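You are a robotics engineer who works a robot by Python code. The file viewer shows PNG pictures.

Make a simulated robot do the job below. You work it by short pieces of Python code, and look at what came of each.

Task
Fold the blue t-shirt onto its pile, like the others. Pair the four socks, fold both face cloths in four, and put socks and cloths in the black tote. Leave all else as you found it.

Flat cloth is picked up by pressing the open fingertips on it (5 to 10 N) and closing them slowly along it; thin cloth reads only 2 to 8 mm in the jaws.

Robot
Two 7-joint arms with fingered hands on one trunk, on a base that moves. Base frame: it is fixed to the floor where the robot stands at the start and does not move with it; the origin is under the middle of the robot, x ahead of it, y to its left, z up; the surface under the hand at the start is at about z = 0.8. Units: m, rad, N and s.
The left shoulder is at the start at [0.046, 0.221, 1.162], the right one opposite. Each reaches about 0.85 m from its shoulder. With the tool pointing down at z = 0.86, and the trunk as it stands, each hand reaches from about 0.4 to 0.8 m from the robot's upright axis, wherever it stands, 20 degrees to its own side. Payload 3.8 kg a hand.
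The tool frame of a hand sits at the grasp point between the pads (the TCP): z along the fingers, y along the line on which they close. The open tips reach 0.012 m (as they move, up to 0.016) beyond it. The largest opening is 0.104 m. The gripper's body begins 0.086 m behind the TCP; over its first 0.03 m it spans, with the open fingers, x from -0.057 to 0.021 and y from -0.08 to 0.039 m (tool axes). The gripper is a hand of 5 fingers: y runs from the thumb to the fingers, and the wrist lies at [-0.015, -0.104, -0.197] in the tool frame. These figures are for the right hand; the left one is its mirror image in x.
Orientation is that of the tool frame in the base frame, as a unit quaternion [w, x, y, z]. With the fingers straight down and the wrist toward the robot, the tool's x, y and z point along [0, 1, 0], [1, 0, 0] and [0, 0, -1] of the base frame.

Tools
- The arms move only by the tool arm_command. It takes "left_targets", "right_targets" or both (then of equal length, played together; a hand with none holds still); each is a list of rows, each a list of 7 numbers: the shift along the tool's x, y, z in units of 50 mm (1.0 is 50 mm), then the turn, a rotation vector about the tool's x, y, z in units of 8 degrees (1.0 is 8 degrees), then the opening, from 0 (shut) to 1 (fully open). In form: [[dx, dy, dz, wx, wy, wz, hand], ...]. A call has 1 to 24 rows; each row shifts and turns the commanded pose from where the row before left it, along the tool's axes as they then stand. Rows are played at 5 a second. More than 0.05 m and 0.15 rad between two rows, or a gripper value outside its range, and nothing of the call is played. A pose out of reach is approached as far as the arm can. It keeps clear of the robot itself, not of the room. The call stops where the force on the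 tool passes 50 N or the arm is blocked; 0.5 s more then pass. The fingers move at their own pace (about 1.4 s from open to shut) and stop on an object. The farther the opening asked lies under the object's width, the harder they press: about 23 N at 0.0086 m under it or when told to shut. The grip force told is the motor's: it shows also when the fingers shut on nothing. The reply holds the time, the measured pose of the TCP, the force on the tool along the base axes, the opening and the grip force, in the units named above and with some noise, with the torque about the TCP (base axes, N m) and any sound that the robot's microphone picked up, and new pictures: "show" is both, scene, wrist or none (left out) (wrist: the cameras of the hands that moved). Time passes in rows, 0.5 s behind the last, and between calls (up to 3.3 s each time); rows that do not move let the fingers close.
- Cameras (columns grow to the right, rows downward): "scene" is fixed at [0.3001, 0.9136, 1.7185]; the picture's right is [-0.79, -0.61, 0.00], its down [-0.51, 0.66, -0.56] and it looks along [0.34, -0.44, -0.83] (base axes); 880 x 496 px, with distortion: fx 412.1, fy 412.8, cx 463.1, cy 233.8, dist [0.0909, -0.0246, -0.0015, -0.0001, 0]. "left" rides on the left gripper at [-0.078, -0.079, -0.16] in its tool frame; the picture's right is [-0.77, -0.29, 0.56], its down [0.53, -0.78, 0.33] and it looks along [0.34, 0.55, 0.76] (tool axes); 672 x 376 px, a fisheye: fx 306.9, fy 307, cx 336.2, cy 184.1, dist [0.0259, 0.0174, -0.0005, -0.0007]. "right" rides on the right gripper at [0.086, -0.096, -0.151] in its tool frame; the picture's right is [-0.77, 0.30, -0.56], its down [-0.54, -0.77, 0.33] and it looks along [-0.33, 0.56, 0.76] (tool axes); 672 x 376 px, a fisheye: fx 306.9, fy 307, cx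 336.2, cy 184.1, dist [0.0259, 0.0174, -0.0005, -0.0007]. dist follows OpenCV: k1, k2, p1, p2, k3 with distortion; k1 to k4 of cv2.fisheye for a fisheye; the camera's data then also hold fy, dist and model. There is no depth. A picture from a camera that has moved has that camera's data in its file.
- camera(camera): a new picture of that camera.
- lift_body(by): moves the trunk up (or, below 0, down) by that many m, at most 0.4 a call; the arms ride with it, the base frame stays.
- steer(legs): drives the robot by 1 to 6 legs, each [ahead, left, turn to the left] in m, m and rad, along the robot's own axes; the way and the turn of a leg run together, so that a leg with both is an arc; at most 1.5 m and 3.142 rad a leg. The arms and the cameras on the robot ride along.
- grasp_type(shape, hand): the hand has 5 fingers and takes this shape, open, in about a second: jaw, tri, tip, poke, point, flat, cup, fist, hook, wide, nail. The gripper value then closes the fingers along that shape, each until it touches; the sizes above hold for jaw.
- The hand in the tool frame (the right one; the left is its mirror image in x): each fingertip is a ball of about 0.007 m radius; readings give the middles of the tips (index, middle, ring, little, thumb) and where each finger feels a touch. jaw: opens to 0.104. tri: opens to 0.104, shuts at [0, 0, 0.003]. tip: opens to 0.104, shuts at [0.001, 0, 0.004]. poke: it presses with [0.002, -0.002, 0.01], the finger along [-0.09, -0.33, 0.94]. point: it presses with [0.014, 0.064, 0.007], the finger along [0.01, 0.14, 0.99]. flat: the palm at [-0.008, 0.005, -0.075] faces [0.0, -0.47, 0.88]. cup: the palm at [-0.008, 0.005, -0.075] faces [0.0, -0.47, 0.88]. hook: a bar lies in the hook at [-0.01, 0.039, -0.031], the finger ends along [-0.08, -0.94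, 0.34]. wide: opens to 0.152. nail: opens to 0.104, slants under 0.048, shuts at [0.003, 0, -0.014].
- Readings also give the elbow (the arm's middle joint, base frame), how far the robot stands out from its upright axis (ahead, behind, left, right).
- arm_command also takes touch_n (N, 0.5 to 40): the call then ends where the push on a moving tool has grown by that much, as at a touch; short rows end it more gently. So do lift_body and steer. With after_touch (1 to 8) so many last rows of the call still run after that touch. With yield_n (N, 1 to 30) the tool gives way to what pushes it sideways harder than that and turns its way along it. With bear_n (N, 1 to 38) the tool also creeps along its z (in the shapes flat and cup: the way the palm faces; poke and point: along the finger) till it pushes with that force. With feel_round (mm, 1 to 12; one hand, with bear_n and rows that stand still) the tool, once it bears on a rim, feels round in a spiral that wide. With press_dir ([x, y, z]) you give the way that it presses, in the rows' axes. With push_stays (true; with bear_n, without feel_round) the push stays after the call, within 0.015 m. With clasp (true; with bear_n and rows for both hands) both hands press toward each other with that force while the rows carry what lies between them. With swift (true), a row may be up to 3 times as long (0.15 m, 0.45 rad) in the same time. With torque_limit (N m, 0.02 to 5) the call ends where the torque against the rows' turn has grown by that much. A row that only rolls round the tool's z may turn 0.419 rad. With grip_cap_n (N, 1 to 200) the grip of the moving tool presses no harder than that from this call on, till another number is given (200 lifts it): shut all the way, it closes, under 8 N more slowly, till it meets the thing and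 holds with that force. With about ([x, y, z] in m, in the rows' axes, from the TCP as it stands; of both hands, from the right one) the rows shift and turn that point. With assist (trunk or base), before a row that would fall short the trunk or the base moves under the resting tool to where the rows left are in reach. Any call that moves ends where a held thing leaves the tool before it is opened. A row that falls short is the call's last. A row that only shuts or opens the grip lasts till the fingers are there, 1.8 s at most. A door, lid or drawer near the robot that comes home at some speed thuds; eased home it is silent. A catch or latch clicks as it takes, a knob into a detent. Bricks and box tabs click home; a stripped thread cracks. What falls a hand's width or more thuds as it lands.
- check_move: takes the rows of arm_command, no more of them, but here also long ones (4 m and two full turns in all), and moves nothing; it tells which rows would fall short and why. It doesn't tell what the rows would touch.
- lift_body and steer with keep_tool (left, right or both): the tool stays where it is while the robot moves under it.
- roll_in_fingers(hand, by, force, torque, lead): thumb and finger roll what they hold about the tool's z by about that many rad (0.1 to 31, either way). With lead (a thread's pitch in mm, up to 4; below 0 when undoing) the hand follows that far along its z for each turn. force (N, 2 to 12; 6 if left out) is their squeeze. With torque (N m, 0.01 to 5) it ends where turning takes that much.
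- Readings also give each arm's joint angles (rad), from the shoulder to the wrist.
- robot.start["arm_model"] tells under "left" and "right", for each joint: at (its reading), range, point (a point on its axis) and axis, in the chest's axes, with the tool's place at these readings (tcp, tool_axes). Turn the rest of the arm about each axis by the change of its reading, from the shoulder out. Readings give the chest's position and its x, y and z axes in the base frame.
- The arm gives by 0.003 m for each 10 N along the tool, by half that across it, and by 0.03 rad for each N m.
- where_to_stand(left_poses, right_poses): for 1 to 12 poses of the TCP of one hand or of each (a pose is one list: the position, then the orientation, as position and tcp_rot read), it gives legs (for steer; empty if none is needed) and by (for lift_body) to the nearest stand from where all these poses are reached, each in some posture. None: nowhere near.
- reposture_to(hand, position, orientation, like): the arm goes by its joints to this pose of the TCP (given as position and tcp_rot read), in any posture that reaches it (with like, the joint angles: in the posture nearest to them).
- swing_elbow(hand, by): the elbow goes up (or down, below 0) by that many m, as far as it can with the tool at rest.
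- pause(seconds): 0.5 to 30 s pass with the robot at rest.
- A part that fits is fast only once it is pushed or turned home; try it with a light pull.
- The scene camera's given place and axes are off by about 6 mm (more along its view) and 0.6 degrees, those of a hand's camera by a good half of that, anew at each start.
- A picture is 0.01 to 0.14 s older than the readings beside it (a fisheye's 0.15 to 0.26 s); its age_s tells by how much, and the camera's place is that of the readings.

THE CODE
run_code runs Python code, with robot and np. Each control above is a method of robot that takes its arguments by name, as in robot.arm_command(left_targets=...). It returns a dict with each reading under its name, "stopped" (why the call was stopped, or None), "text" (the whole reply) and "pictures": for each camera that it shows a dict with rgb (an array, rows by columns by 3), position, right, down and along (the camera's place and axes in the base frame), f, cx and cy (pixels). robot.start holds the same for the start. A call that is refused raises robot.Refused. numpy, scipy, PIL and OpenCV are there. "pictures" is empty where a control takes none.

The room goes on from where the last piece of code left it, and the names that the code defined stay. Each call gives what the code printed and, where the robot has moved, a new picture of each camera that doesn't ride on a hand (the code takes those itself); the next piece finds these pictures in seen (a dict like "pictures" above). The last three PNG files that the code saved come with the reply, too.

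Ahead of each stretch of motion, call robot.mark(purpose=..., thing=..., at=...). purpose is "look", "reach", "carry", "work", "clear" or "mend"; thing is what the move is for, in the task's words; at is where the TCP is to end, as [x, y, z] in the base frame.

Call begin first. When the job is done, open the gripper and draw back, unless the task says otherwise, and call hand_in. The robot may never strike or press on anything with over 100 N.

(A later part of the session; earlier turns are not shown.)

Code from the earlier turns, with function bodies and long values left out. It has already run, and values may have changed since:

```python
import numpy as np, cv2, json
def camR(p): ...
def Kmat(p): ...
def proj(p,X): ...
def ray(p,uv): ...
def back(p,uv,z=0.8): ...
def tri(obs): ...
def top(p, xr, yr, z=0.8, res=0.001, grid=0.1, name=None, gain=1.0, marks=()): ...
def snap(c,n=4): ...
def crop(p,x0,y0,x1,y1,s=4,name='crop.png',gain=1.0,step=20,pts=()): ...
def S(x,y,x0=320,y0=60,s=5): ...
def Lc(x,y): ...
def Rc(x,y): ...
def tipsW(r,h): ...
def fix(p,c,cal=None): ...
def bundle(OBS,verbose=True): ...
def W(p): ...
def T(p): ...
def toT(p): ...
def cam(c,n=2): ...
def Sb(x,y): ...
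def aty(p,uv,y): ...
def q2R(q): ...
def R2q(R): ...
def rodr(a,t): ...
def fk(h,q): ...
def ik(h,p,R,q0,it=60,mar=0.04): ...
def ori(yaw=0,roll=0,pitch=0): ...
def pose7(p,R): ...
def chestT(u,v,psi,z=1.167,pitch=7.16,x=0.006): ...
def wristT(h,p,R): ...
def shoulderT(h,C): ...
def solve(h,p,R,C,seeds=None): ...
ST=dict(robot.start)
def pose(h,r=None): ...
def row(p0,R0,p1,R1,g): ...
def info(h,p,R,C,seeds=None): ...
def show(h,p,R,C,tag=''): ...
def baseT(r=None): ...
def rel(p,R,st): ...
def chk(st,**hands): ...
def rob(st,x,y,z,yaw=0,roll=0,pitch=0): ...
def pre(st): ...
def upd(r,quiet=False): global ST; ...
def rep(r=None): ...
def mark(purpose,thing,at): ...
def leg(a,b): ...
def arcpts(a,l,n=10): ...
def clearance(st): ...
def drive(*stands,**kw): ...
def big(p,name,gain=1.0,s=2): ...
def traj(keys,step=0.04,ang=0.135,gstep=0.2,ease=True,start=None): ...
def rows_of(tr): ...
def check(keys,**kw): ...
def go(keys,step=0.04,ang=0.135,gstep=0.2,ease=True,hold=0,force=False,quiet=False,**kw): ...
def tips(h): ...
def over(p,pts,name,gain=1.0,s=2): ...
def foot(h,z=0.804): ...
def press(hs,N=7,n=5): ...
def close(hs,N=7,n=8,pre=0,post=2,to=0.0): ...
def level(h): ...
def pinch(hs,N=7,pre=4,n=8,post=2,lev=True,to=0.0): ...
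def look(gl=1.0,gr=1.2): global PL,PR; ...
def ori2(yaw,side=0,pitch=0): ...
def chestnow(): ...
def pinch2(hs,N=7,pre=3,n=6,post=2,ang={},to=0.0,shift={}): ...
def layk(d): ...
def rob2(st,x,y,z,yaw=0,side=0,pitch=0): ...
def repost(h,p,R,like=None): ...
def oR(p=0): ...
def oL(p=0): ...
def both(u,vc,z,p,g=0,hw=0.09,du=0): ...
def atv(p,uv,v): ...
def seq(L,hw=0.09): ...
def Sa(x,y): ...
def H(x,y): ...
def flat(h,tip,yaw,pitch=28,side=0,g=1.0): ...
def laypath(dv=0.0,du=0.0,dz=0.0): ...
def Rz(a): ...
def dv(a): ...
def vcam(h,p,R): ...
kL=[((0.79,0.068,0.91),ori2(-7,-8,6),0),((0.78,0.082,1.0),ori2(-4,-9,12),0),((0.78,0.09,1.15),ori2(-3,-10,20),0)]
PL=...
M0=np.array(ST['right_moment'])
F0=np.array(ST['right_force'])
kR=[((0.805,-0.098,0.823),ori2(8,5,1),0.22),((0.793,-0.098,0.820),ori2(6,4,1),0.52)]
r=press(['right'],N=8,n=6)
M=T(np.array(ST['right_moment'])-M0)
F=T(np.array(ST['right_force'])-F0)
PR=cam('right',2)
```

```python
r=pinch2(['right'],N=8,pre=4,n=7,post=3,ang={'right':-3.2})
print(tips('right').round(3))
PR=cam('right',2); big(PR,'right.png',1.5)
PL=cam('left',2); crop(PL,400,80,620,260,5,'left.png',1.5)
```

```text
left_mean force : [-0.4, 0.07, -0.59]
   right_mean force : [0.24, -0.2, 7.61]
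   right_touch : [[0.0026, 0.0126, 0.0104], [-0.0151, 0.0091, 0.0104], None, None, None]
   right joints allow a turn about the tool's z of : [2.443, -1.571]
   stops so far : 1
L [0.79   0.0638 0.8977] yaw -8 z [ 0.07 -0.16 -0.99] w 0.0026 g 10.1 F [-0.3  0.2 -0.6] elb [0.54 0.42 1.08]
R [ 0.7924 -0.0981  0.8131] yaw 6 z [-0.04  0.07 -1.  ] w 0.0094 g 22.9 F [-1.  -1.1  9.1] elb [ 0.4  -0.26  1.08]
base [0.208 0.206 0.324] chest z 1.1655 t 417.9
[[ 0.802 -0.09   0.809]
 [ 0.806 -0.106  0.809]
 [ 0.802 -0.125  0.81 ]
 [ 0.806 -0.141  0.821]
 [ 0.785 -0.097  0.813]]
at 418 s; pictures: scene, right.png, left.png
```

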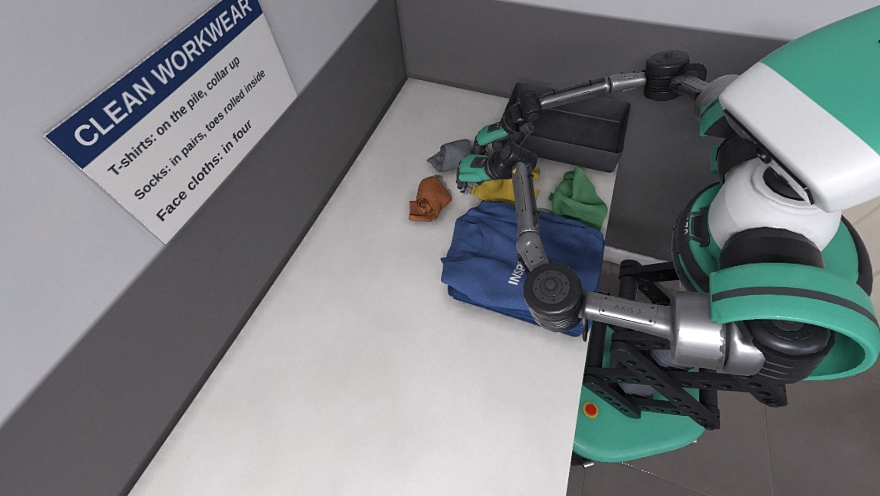

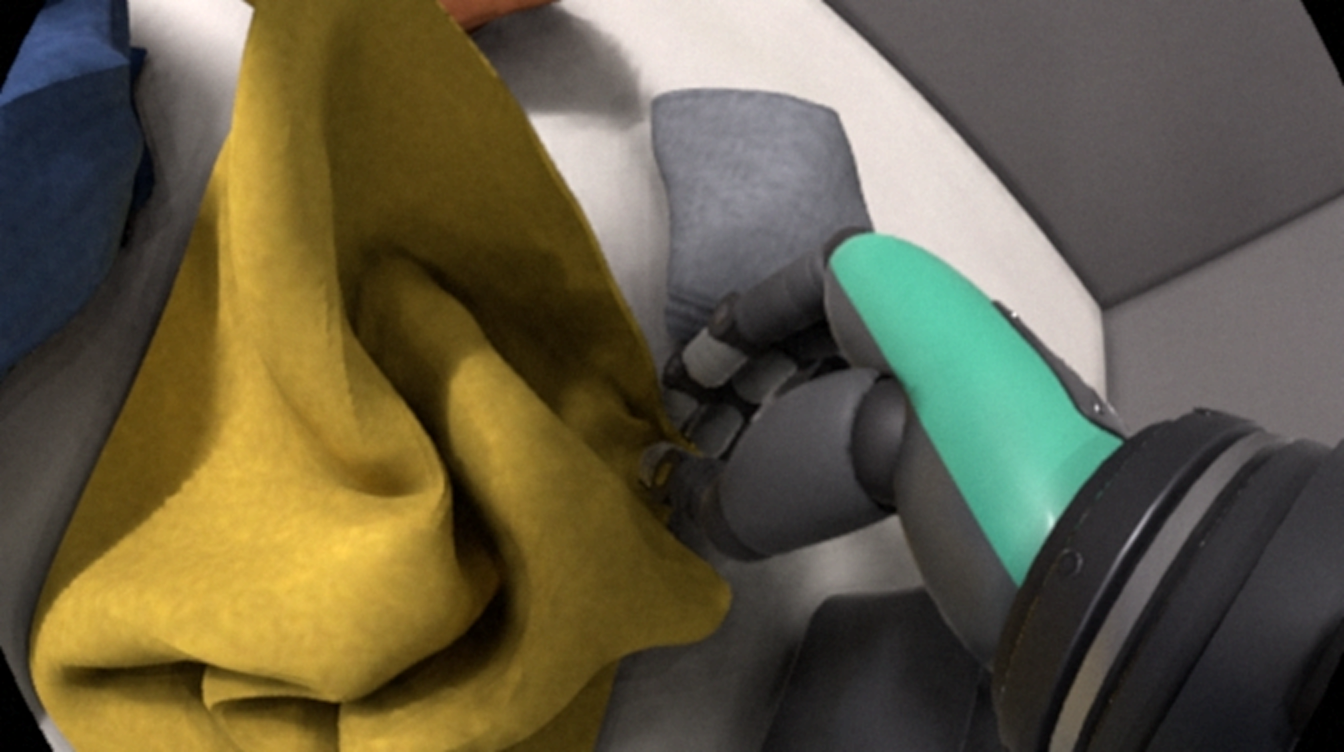

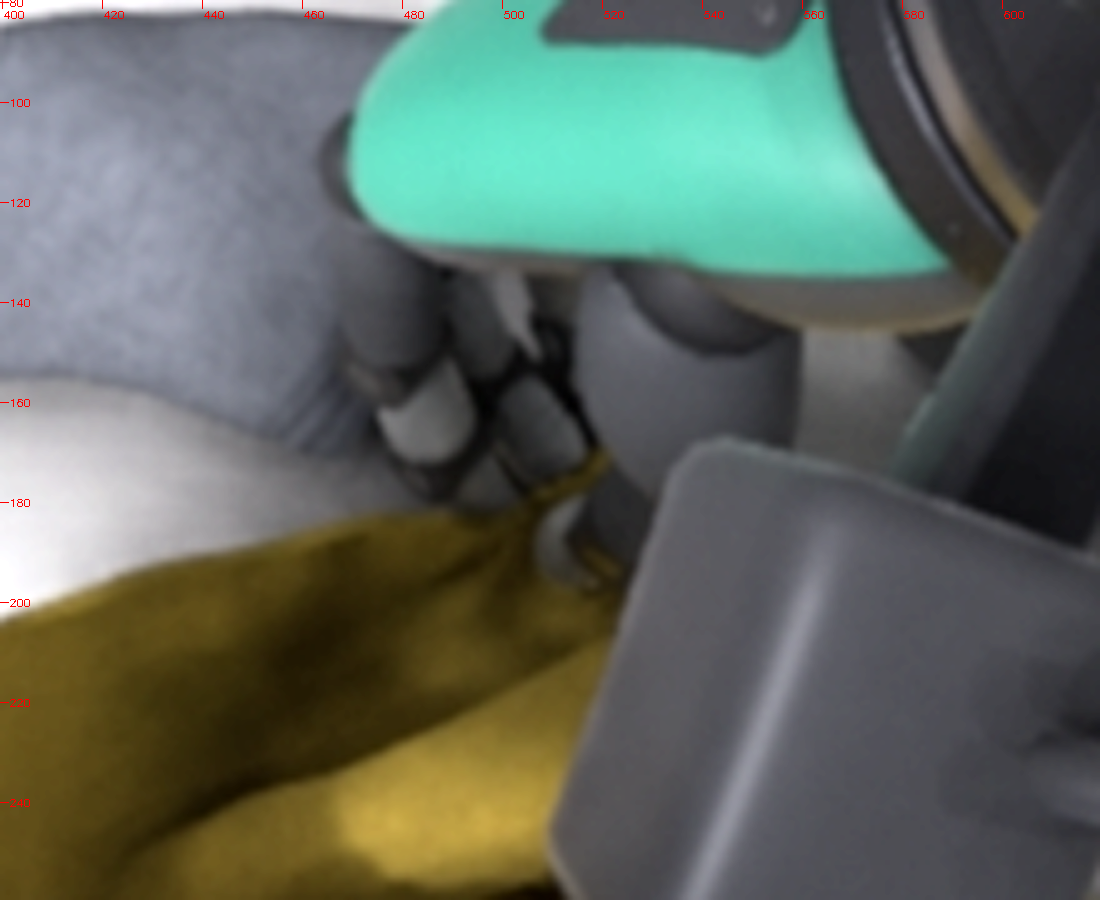

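```python
kL=[((0.79,0.068,0.91),ori2(-7,-8,6),0),((0.78,0.082,1.0),ori2(-4,-9,12),0),((0.78,0.088,1.15),ori2(-3,-10,20),0)]
kR=[((0.792,-0.10,0.875),ori2(6,7,2),0),((0.78,-0.10,1.0),ori2(4,9,12),0),((0.78,-0.098,1.15),ori2(3,10,20),0)]
mark('carry','yellow face cloth',(0.78,-0.005,1.15))
r=go({'left':kL,'right':kR},step=0.032)
if r:
    PR=cam('right',2); big(PR,'right.png',1.5)
    PL=cam('left',2); big(PL,'left.png',1.3)
    PS=cam('scene',3); crop(PS,420,20,600,220,5,'sc.png',1.2)
```

```text
left joints allow a turn about the tool's z of : [2.269, -1.396]
   right joints allow a turn about the tool's z of : [2.967, -2.269]
   stops so far : 1
L [0.781  0.0868 1.1493] yaw -3 z [ 0.32 -0.19 -0.93] w 0.0026 g 9.9 F [-0.   0.2 -0.6] elb [0.55 0.44 1.18]
R [ 0.7819 -0.0975  1.1448] yaw 3 z [ 0.32  0.19 -0.93] w 0.0040 g 22.9 F [-0.1  0.1 -0.3] elb [ 0.36 -0.29  1.15]
base [0.208 0.206 0.324] chest z 1.1654 t 420.8
at 422 s; pictures: scene, right.png, left.png, sc.png
```

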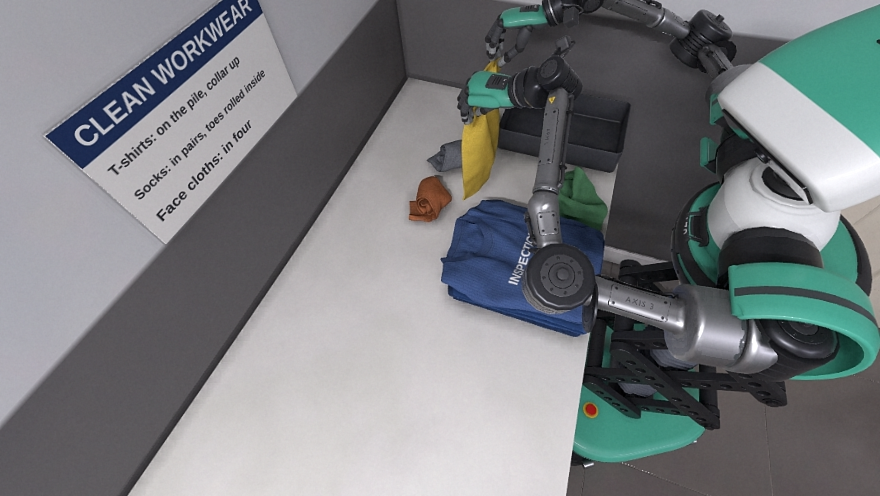

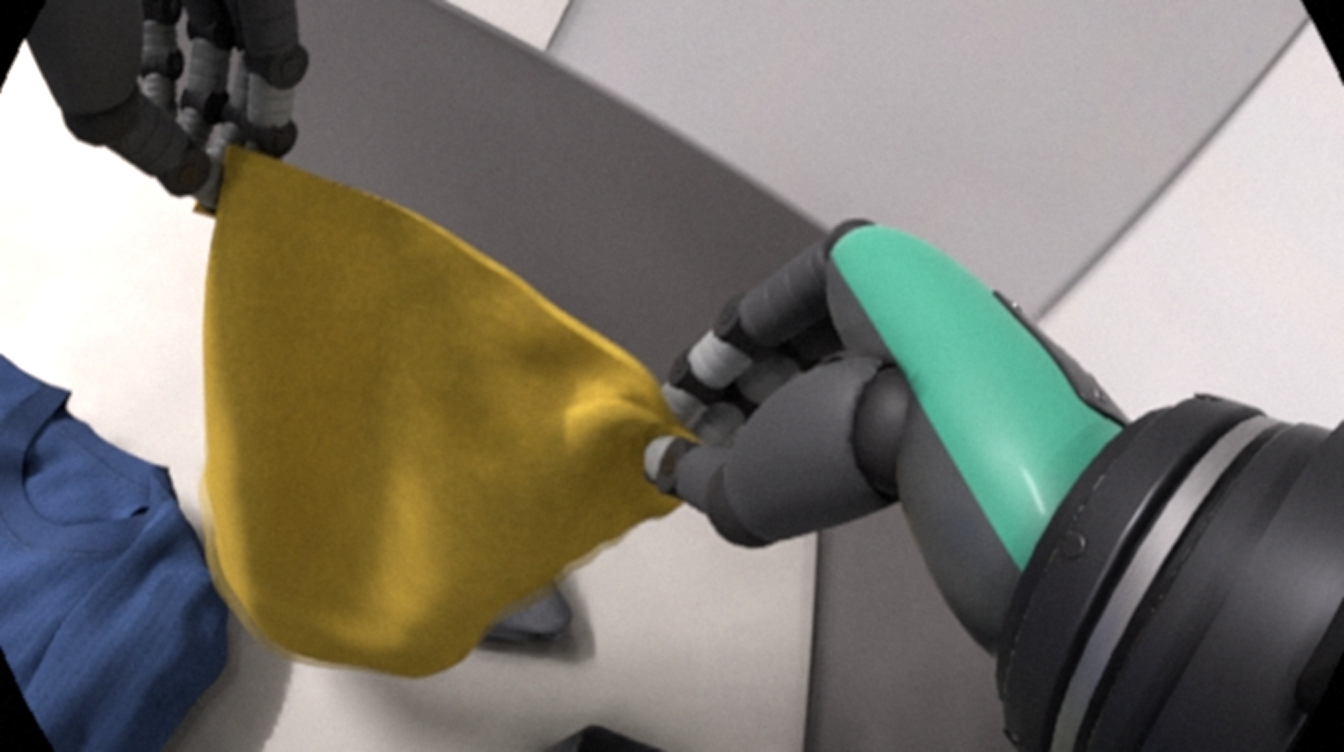

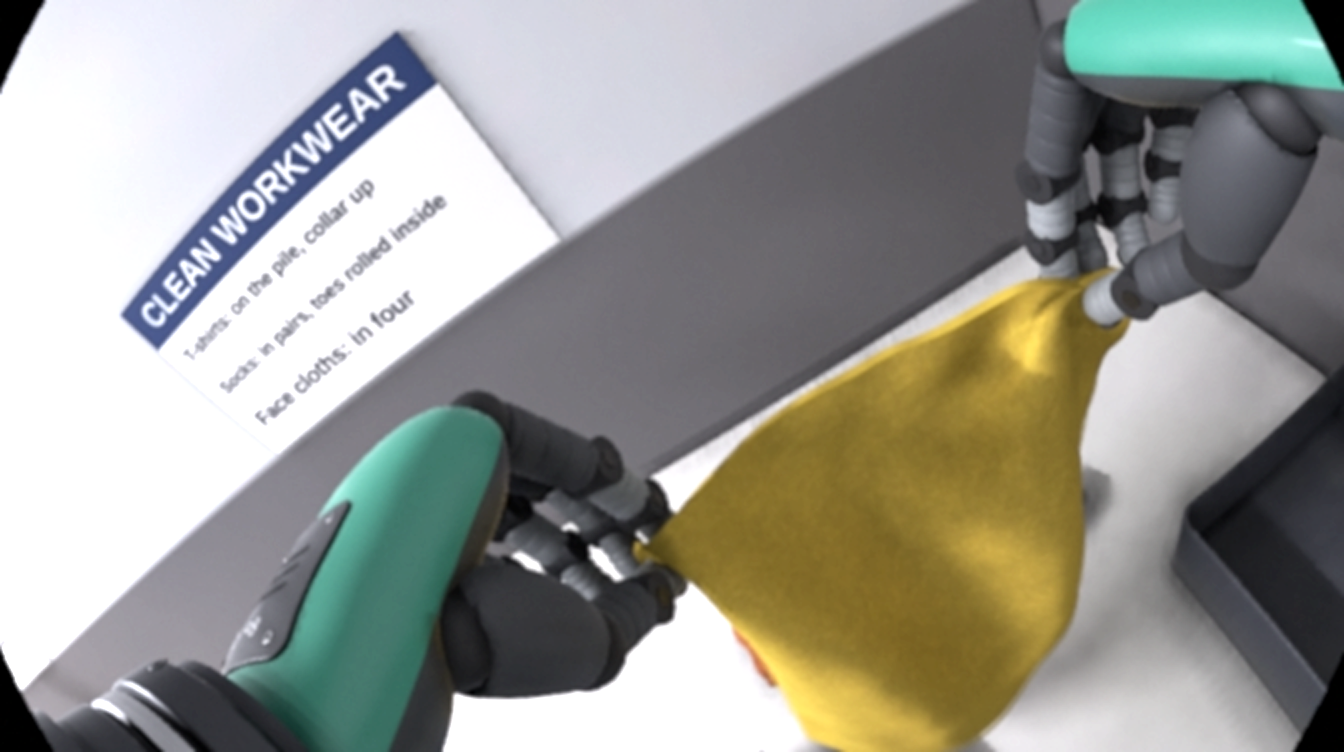

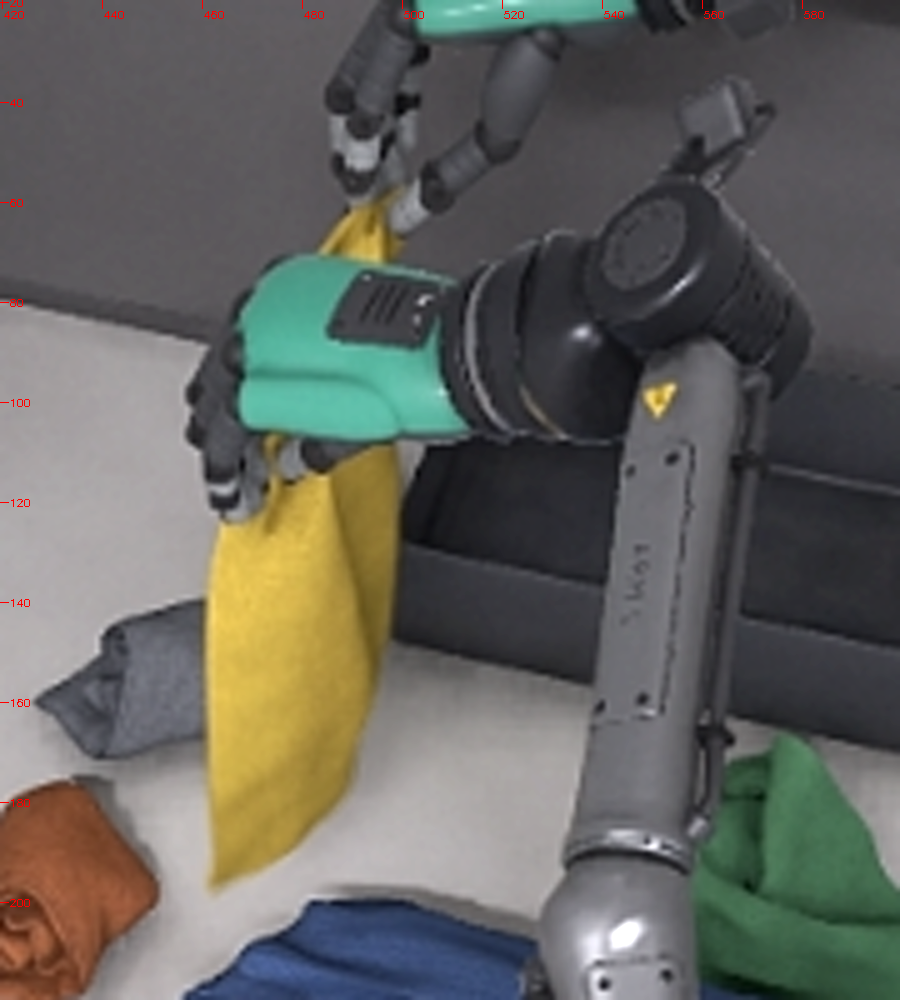

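```python
mark('carry','yellow face cloth',(0.78,0.43,1.15))
r=drive((0.21,0.65,0))
PR=cam('right',2); big(PR,'right.png',1.5)
PL=cam('left',2); big(PL,'left.png',1.3)
PS=cam('scene',3); crop(PS,330,150,520,370,4,'sc.png',1.2)
```

```text
stops so far : 1
L [0.7824 0.5259 1.1489] yaw -3 z [ 0.32 -0.19 -0.93] w 0.0026 g 10.8 F [-0.3  0.4 -0.2] elb [0.55 0.88 1.18]
R [0.7824 0.3408 1.1445] yaw 3 z [ 0.32  0.19 -0.93] w 0.0040 g 22.8 F [-0.2  0.4 -0.4] elb [0.36 0.15 1.15]
base [0.212 0.64  0.038] chest z 1.1654 t 425.2
at 427 s; pictures: scene, right.png, left.png, sc.png
```

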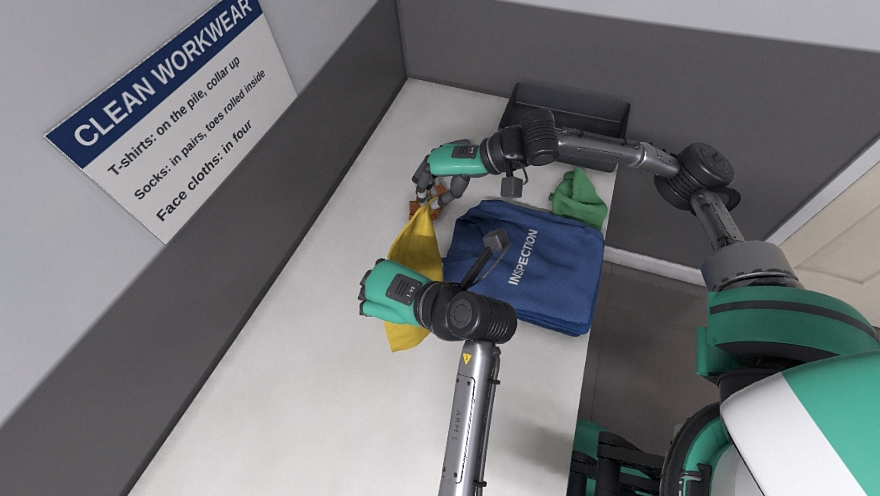

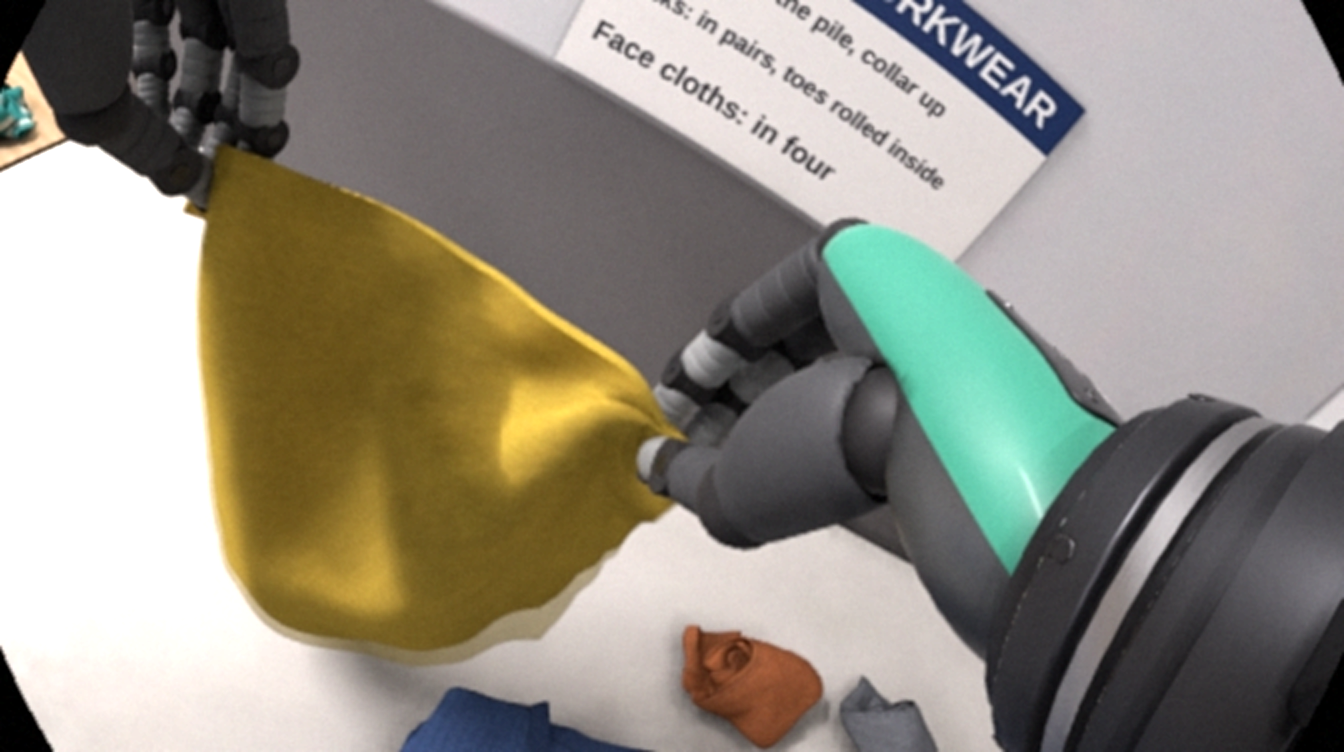

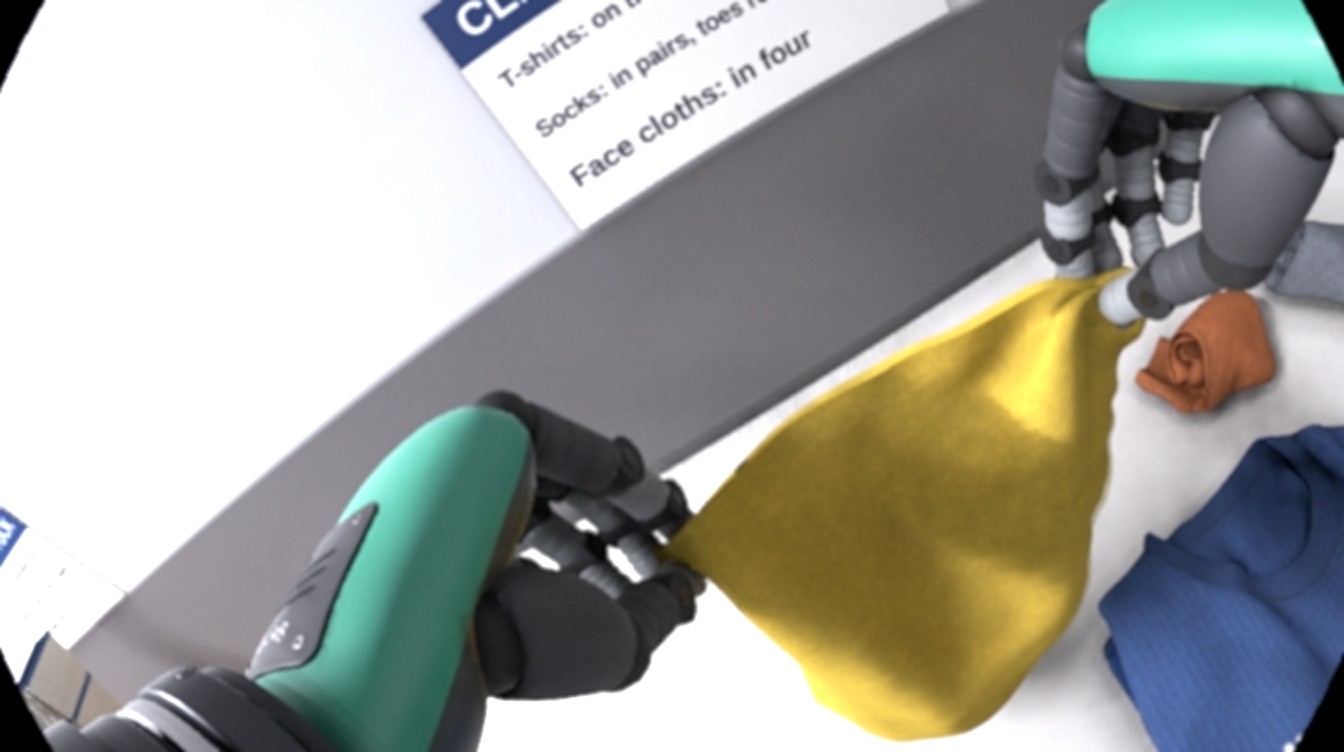

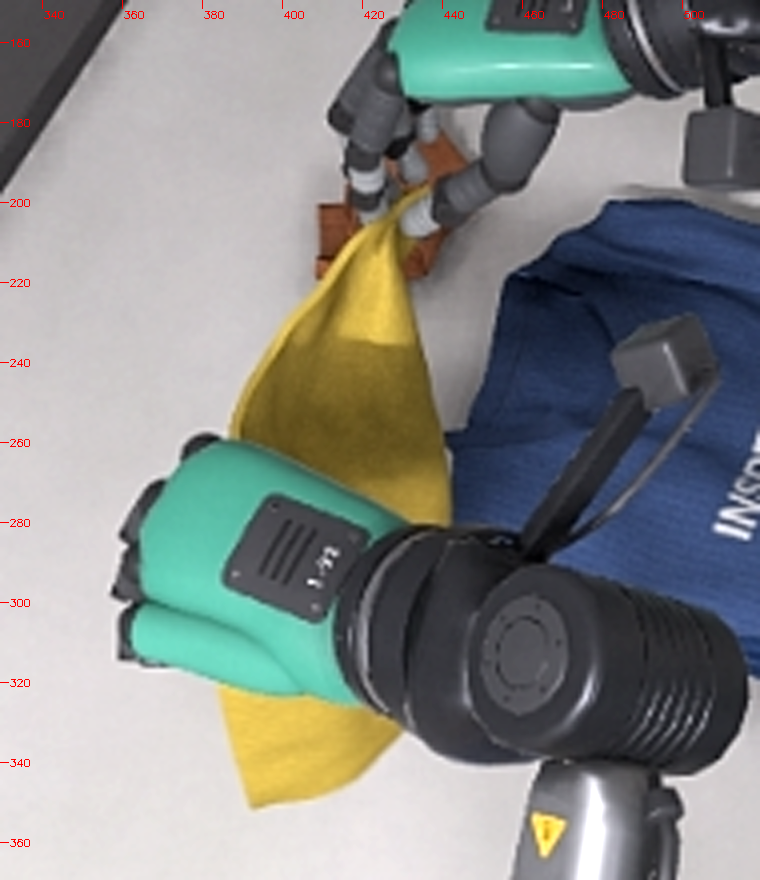

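```python
def two(vc,hw,pts,g=0,yaw=3,side=10):
    L=[];R=[]
    for q in pts:
        u,z,pi=q[:3]; v=q[3] if len(q)>3 else vc; gg=q[4] if len(q)>4 else g
        L.append(((u,v+hw,z),ori2(-yaw,-side,pi),gg)); R.append(((u,v-hw,z),ori2(yaw,side,pi),gg))
    return {'left':L,'right':R}
vy=0.70; hw=0.0965
K=two(vy,hw,[(0.86,1.11,20,0.60),(0.90,1.065,20)])
K2=two(vy,hw,[(0.86,1.018,20),(0.78,0.968,18),(0.69,0.905,14),(0.62,0.85,8)])
print(check({h:K[h]+K2[h] for h in K}))
mark('work','yellow face cloth',(0.62,vy,0.85))
r=go({h:K[h]+K2[h] for h in K},step=0.035)
if r:
    PR=cam('right',2); big(PR,'right.png',1.3)
    PL=cam('left',2); big(PL,'left.png',1.1)
    top(PR,(0.55,0.95),(0.5,0.9),0.803,0.0005,0.05,'top.png',1.3)
```

```text
(18, 'every row is in reach')
   left joints allow a turn about the tool's z of : [0.698, -1.745]
   right joints allow a turn about the tool's z of : [1.396, -1.047]
   stops so far : 1
L [0.6184 0.7955 0.8505] yaw -3 z [ 0.13 -0.18 -0.97] w 0.0008 g 10.4 F [-0.2  0.3 -0.1] elb [0.34 1.14 1.09]
R [0.6196 0.6022 0.8499] yaw 3 z [ 0.13  0.18 -0.98] w 0.0037 g 23.0 F [-0.3 -0.1 -0.3] elb [0.42 0.22 1.02]
base [0.212 0.64  0.038] chest z 1.1651 t 433.7
at 434 s; pictures: scene, right.png, left.png, top.png
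```

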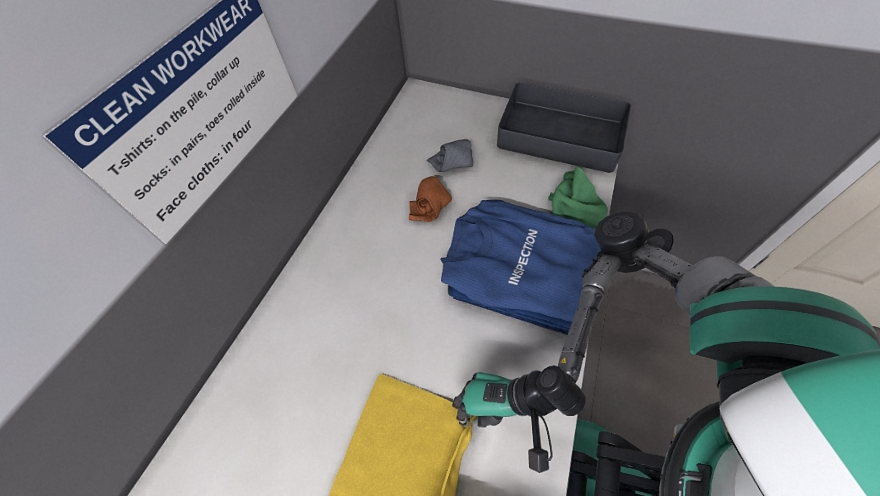

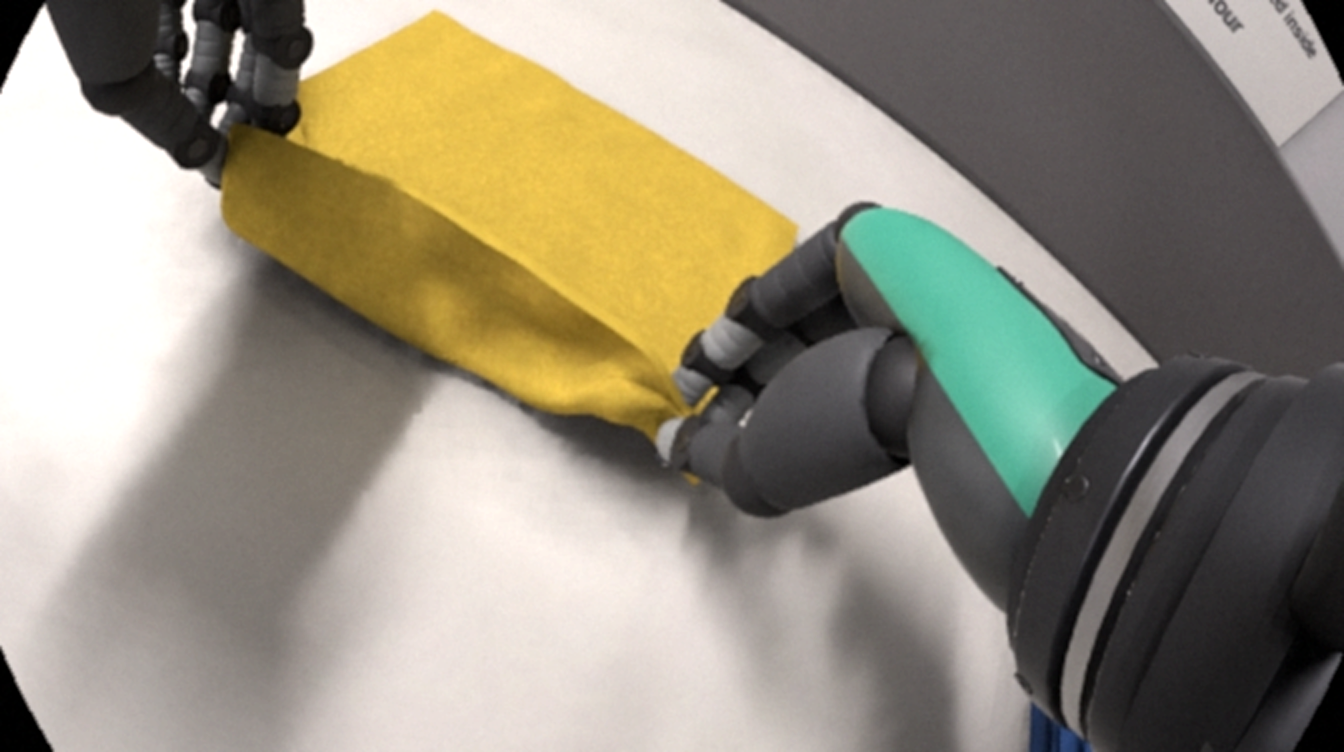

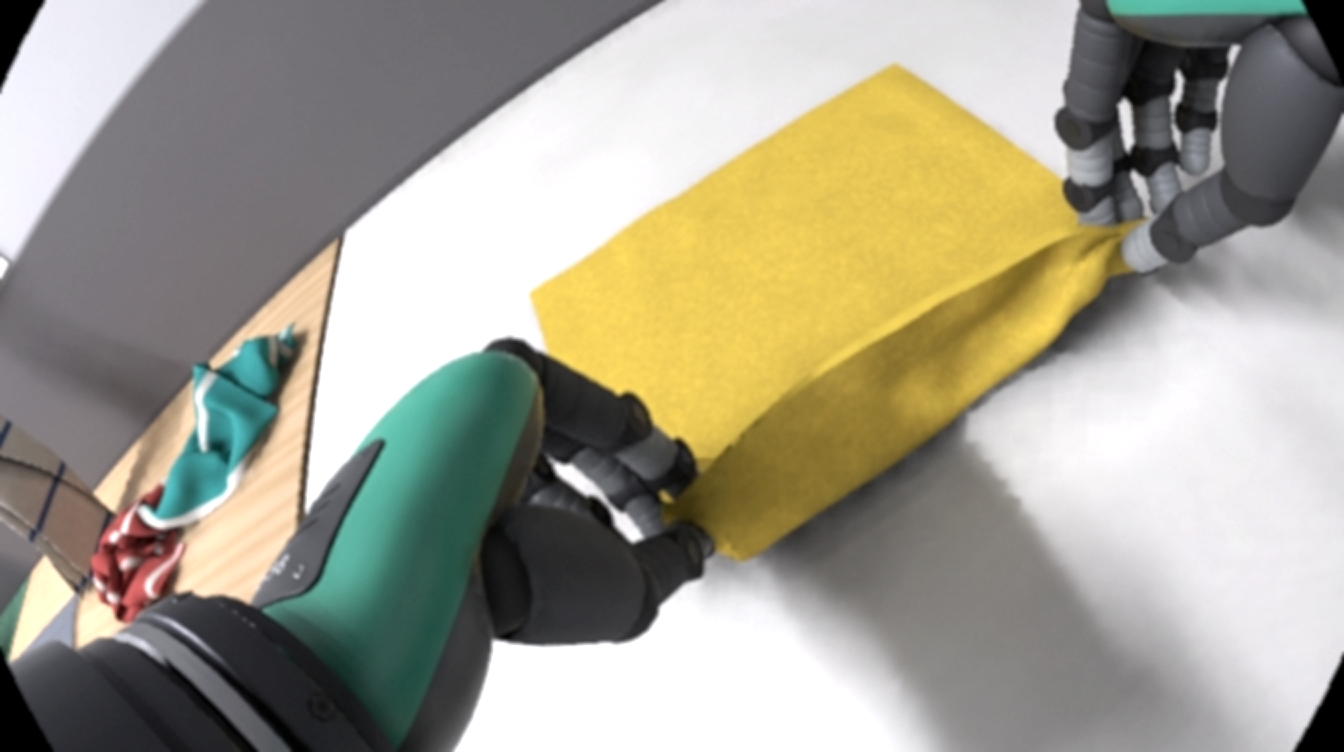

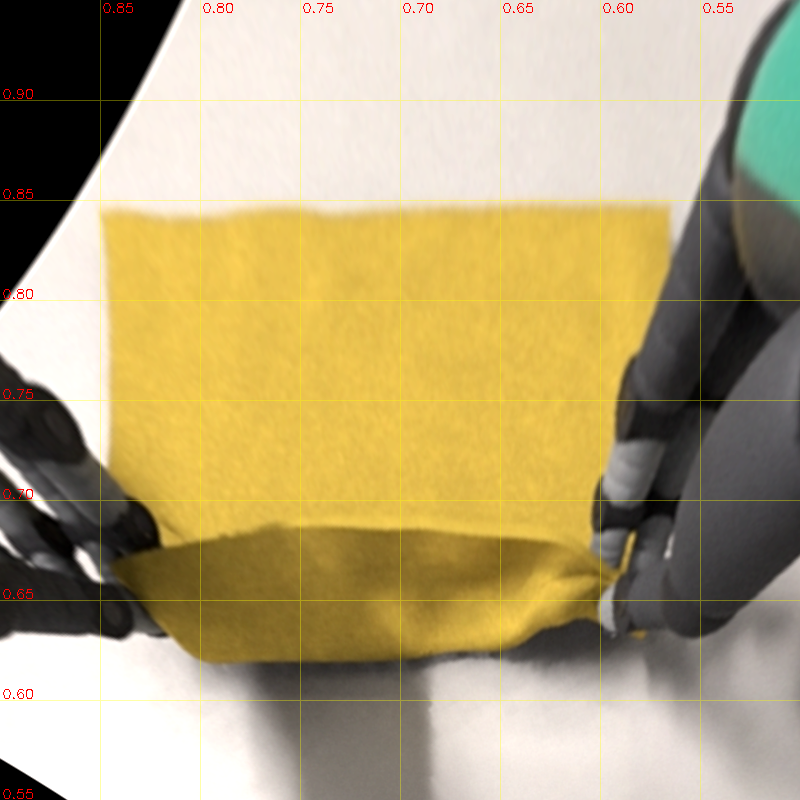

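```python
PR=cam('right',6); crop(PR,60,20,220,140,7,'r.png',1.5,step=10)
PL=cam('left',6); crop(PL,270,190,430,310,7,'l.png',1.2,step=10)
print([back(PL,uv,0.803).round(3) for uv in [(265,146),(448,32)]],[back(PR,uv,0.803).round(3) for uv in [(218,5),(398,113)]])
PS=cam('scene',3); print(back(PS,(383,374),0.803))
```

```text
[array([0.852, 0.858, 0.803]), array([0.852, 0.572, 0.803])] [array([0.844, 0.848, 0.803]), array([0.845, 0.566, 0.803])]
[0.83716573 0.56956615 0.803     ]
at 434 s; pictures: r.png, l.png
```

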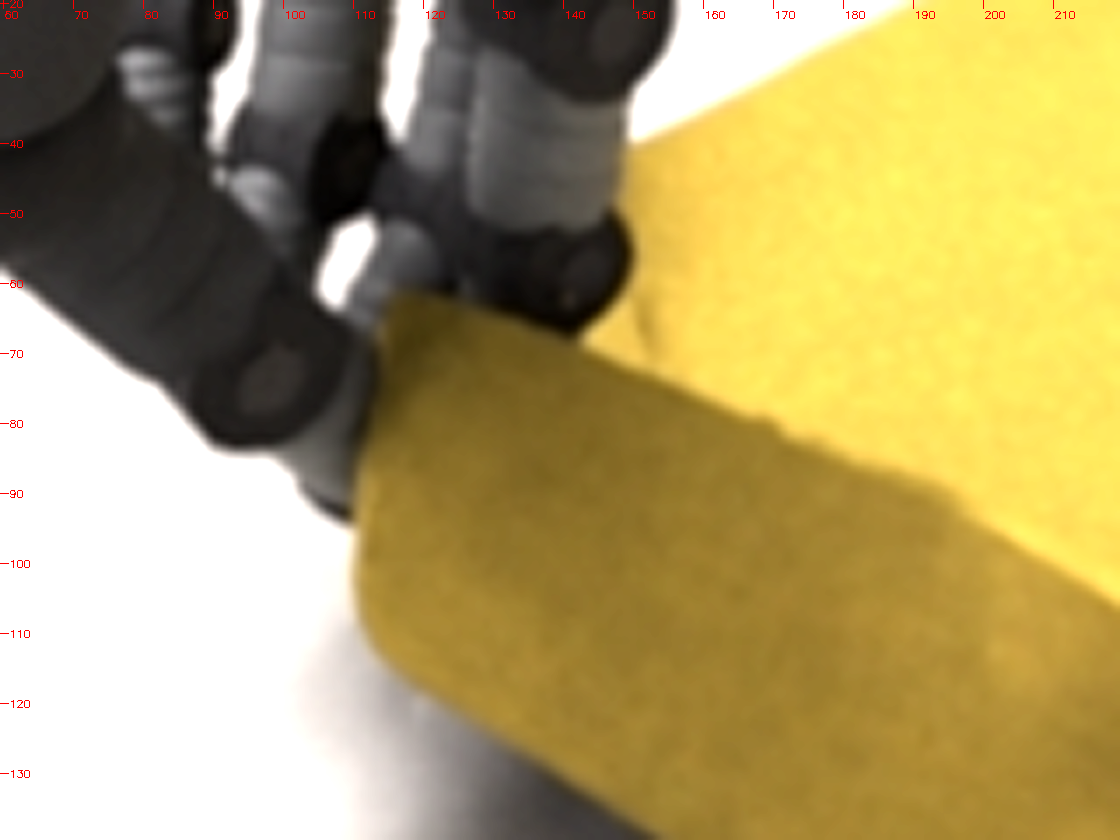

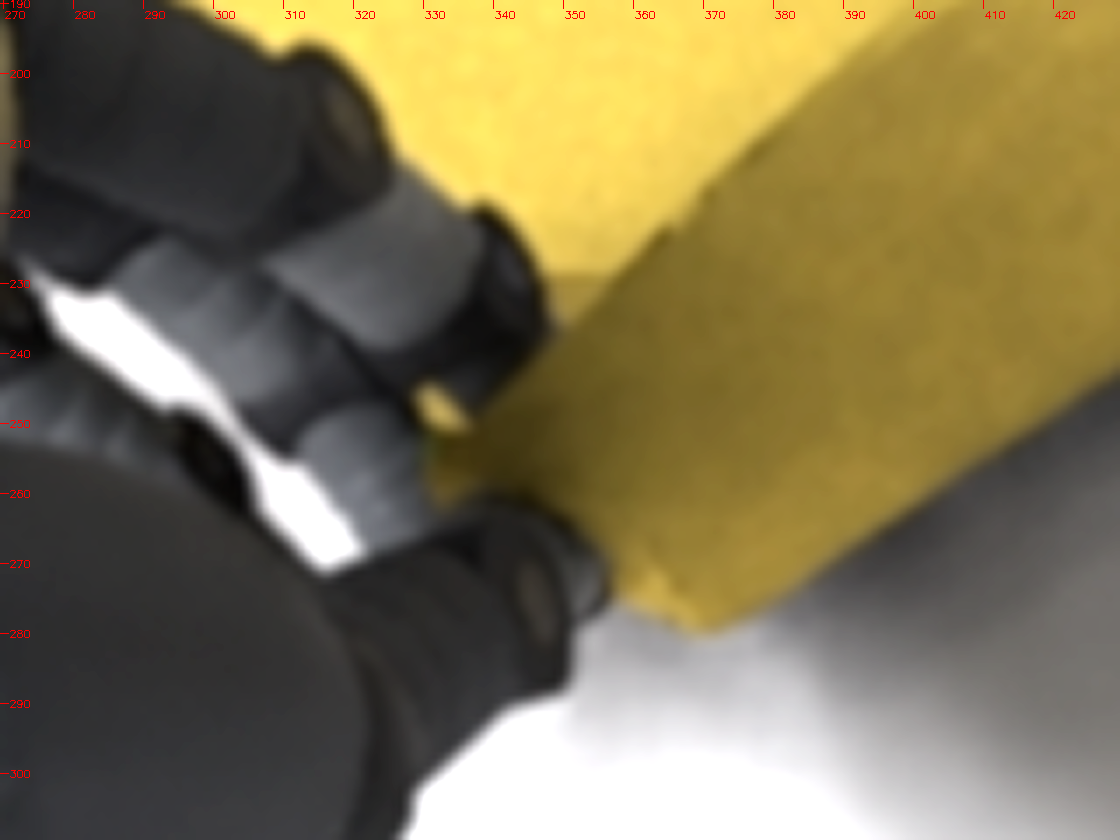

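```python
import datetime, inspect
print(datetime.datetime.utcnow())
rep()
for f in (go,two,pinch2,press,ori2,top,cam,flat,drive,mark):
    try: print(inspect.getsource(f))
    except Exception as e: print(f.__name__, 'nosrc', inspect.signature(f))
PL=cam('left','l'); PR=cam('right','r'); PS=cam('scene','s')
```

```text
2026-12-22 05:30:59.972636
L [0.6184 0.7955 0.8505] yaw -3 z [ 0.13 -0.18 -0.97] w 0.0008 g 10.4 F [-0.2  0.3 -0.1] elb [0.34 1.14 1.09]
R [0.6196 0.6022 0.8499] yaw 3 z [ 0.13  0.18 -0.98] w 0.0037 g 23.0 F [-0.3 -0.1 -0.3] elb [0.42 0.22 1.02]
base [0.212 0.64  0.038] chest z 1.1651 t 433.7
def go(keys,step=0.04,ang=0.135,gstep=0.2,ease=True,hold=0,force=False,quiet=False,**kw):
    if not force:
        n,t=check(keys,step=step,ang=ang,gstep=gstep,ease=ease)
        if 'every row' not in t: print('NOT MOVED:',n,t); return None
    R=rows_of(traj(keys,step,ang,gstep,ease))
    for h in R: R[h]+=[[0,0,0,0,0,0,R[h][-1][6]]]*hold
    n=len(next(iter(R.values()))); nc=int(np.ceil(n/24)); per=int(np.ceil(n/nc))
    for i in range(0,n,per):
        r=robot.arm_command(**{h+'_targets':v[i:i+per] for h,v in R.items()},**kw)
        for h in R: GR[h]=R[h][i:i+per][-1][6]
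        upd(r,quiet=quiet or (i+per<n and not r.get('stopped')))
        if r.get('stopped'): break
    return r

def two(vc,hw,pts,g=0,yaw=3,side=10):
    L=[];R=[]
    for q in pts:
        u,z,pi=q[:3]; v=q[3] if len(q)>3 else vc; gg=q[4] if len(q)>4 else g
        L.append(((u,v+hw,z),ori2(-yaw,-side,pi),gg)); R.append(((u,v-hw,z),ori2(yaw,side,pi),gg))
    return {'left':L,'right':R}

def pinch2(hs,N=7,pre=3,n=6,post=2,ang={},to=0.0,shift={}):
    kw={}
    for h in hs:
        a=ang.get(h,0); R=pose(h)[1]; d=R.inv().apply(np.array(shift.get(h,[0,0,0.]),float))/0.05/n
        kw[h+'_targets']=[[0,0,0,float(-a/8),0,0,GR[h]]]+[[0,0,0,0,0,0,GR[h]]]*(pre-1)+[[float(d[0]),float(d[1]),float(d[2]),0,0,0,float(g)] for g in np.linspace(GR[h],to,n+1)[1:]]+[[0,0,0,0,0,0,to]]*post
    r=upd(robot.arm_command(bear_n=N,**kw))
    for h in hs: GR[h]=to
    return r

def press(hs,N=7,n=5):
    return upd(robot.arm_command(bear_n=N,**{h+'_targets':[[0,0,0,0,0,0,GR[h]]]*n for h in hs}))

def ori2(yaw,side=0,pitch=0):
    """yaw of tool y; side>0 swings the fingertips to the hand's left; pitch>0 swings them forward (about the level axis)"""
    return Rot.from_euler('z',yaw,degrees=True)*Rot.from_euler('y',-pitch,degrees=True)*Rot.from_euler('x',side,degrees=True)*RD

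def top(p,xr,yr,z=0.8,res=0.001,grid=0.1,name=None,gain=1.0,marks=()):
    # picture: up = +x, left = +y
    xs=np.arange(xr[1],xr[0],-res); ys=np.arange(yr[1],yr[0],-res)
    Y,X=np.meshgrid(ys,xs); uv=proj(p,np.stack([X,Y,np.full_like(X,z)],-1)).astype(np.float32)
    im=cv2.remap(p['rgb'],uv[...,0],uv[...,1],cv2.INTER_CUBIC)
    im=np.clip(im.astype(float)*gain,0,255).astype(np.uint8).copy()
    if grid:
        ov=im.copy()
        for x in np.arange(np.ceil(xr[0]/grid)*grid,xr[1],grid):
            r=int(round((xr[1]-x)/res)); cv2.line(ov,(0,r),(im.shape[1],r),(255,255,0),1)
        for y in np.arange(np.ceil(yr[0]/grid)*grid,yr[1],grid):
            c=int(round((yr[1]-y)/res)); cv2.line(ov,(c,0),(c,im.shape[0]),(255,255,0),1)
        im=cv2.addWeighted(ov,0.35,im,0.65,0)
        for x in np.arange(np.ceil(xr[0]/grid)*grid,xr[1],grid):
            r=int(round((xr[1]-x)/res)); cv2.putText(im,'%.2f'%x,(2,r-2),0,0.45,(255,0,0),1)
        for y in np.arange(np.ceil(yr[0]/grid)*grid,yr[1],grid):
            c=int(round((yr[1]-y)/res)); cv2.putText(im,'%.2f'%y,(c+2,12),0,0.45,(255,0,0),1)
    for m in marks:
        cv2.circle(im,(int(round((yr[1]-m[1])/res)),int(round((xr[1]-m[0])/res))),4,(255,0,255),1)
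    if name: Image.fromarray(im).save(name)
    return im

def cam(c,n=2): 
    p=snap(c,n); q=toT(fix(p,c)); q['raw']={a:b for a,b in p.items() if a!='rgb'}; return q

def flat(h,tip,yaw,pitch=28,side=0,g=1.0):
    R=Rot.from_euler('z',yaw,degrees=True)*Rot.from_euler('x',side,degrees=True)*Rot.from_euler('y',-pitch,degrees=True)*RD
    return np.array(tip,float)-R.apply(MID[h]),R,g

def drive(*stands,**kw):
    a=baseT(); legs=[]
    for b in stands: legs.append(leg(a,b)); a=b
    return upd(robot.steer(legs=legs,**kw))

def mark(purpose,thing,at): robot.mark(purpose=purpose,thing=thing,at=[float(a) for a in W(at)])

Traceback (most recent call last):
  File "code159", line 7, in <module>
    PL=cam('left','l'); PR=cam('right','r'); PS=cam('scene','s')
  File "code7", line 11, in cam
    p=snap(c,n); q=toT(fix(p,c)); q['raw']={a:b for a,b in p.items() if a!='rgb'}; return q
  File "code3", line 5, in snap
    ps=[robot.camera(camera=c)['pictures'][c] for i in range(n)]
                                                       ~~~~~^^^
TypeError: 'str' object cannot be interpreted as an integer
at 434 s; pictures: none, as the robot has not moved
```

```python
PL=cam('left',3); PR=cam('right',3); PS=cam('scene',3)
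big(PL,'l.png'); big(PR,'r.png'); big(PS,'s.png')
```

```text
at 434 s; pictures: l.png, r.png, s.png
```

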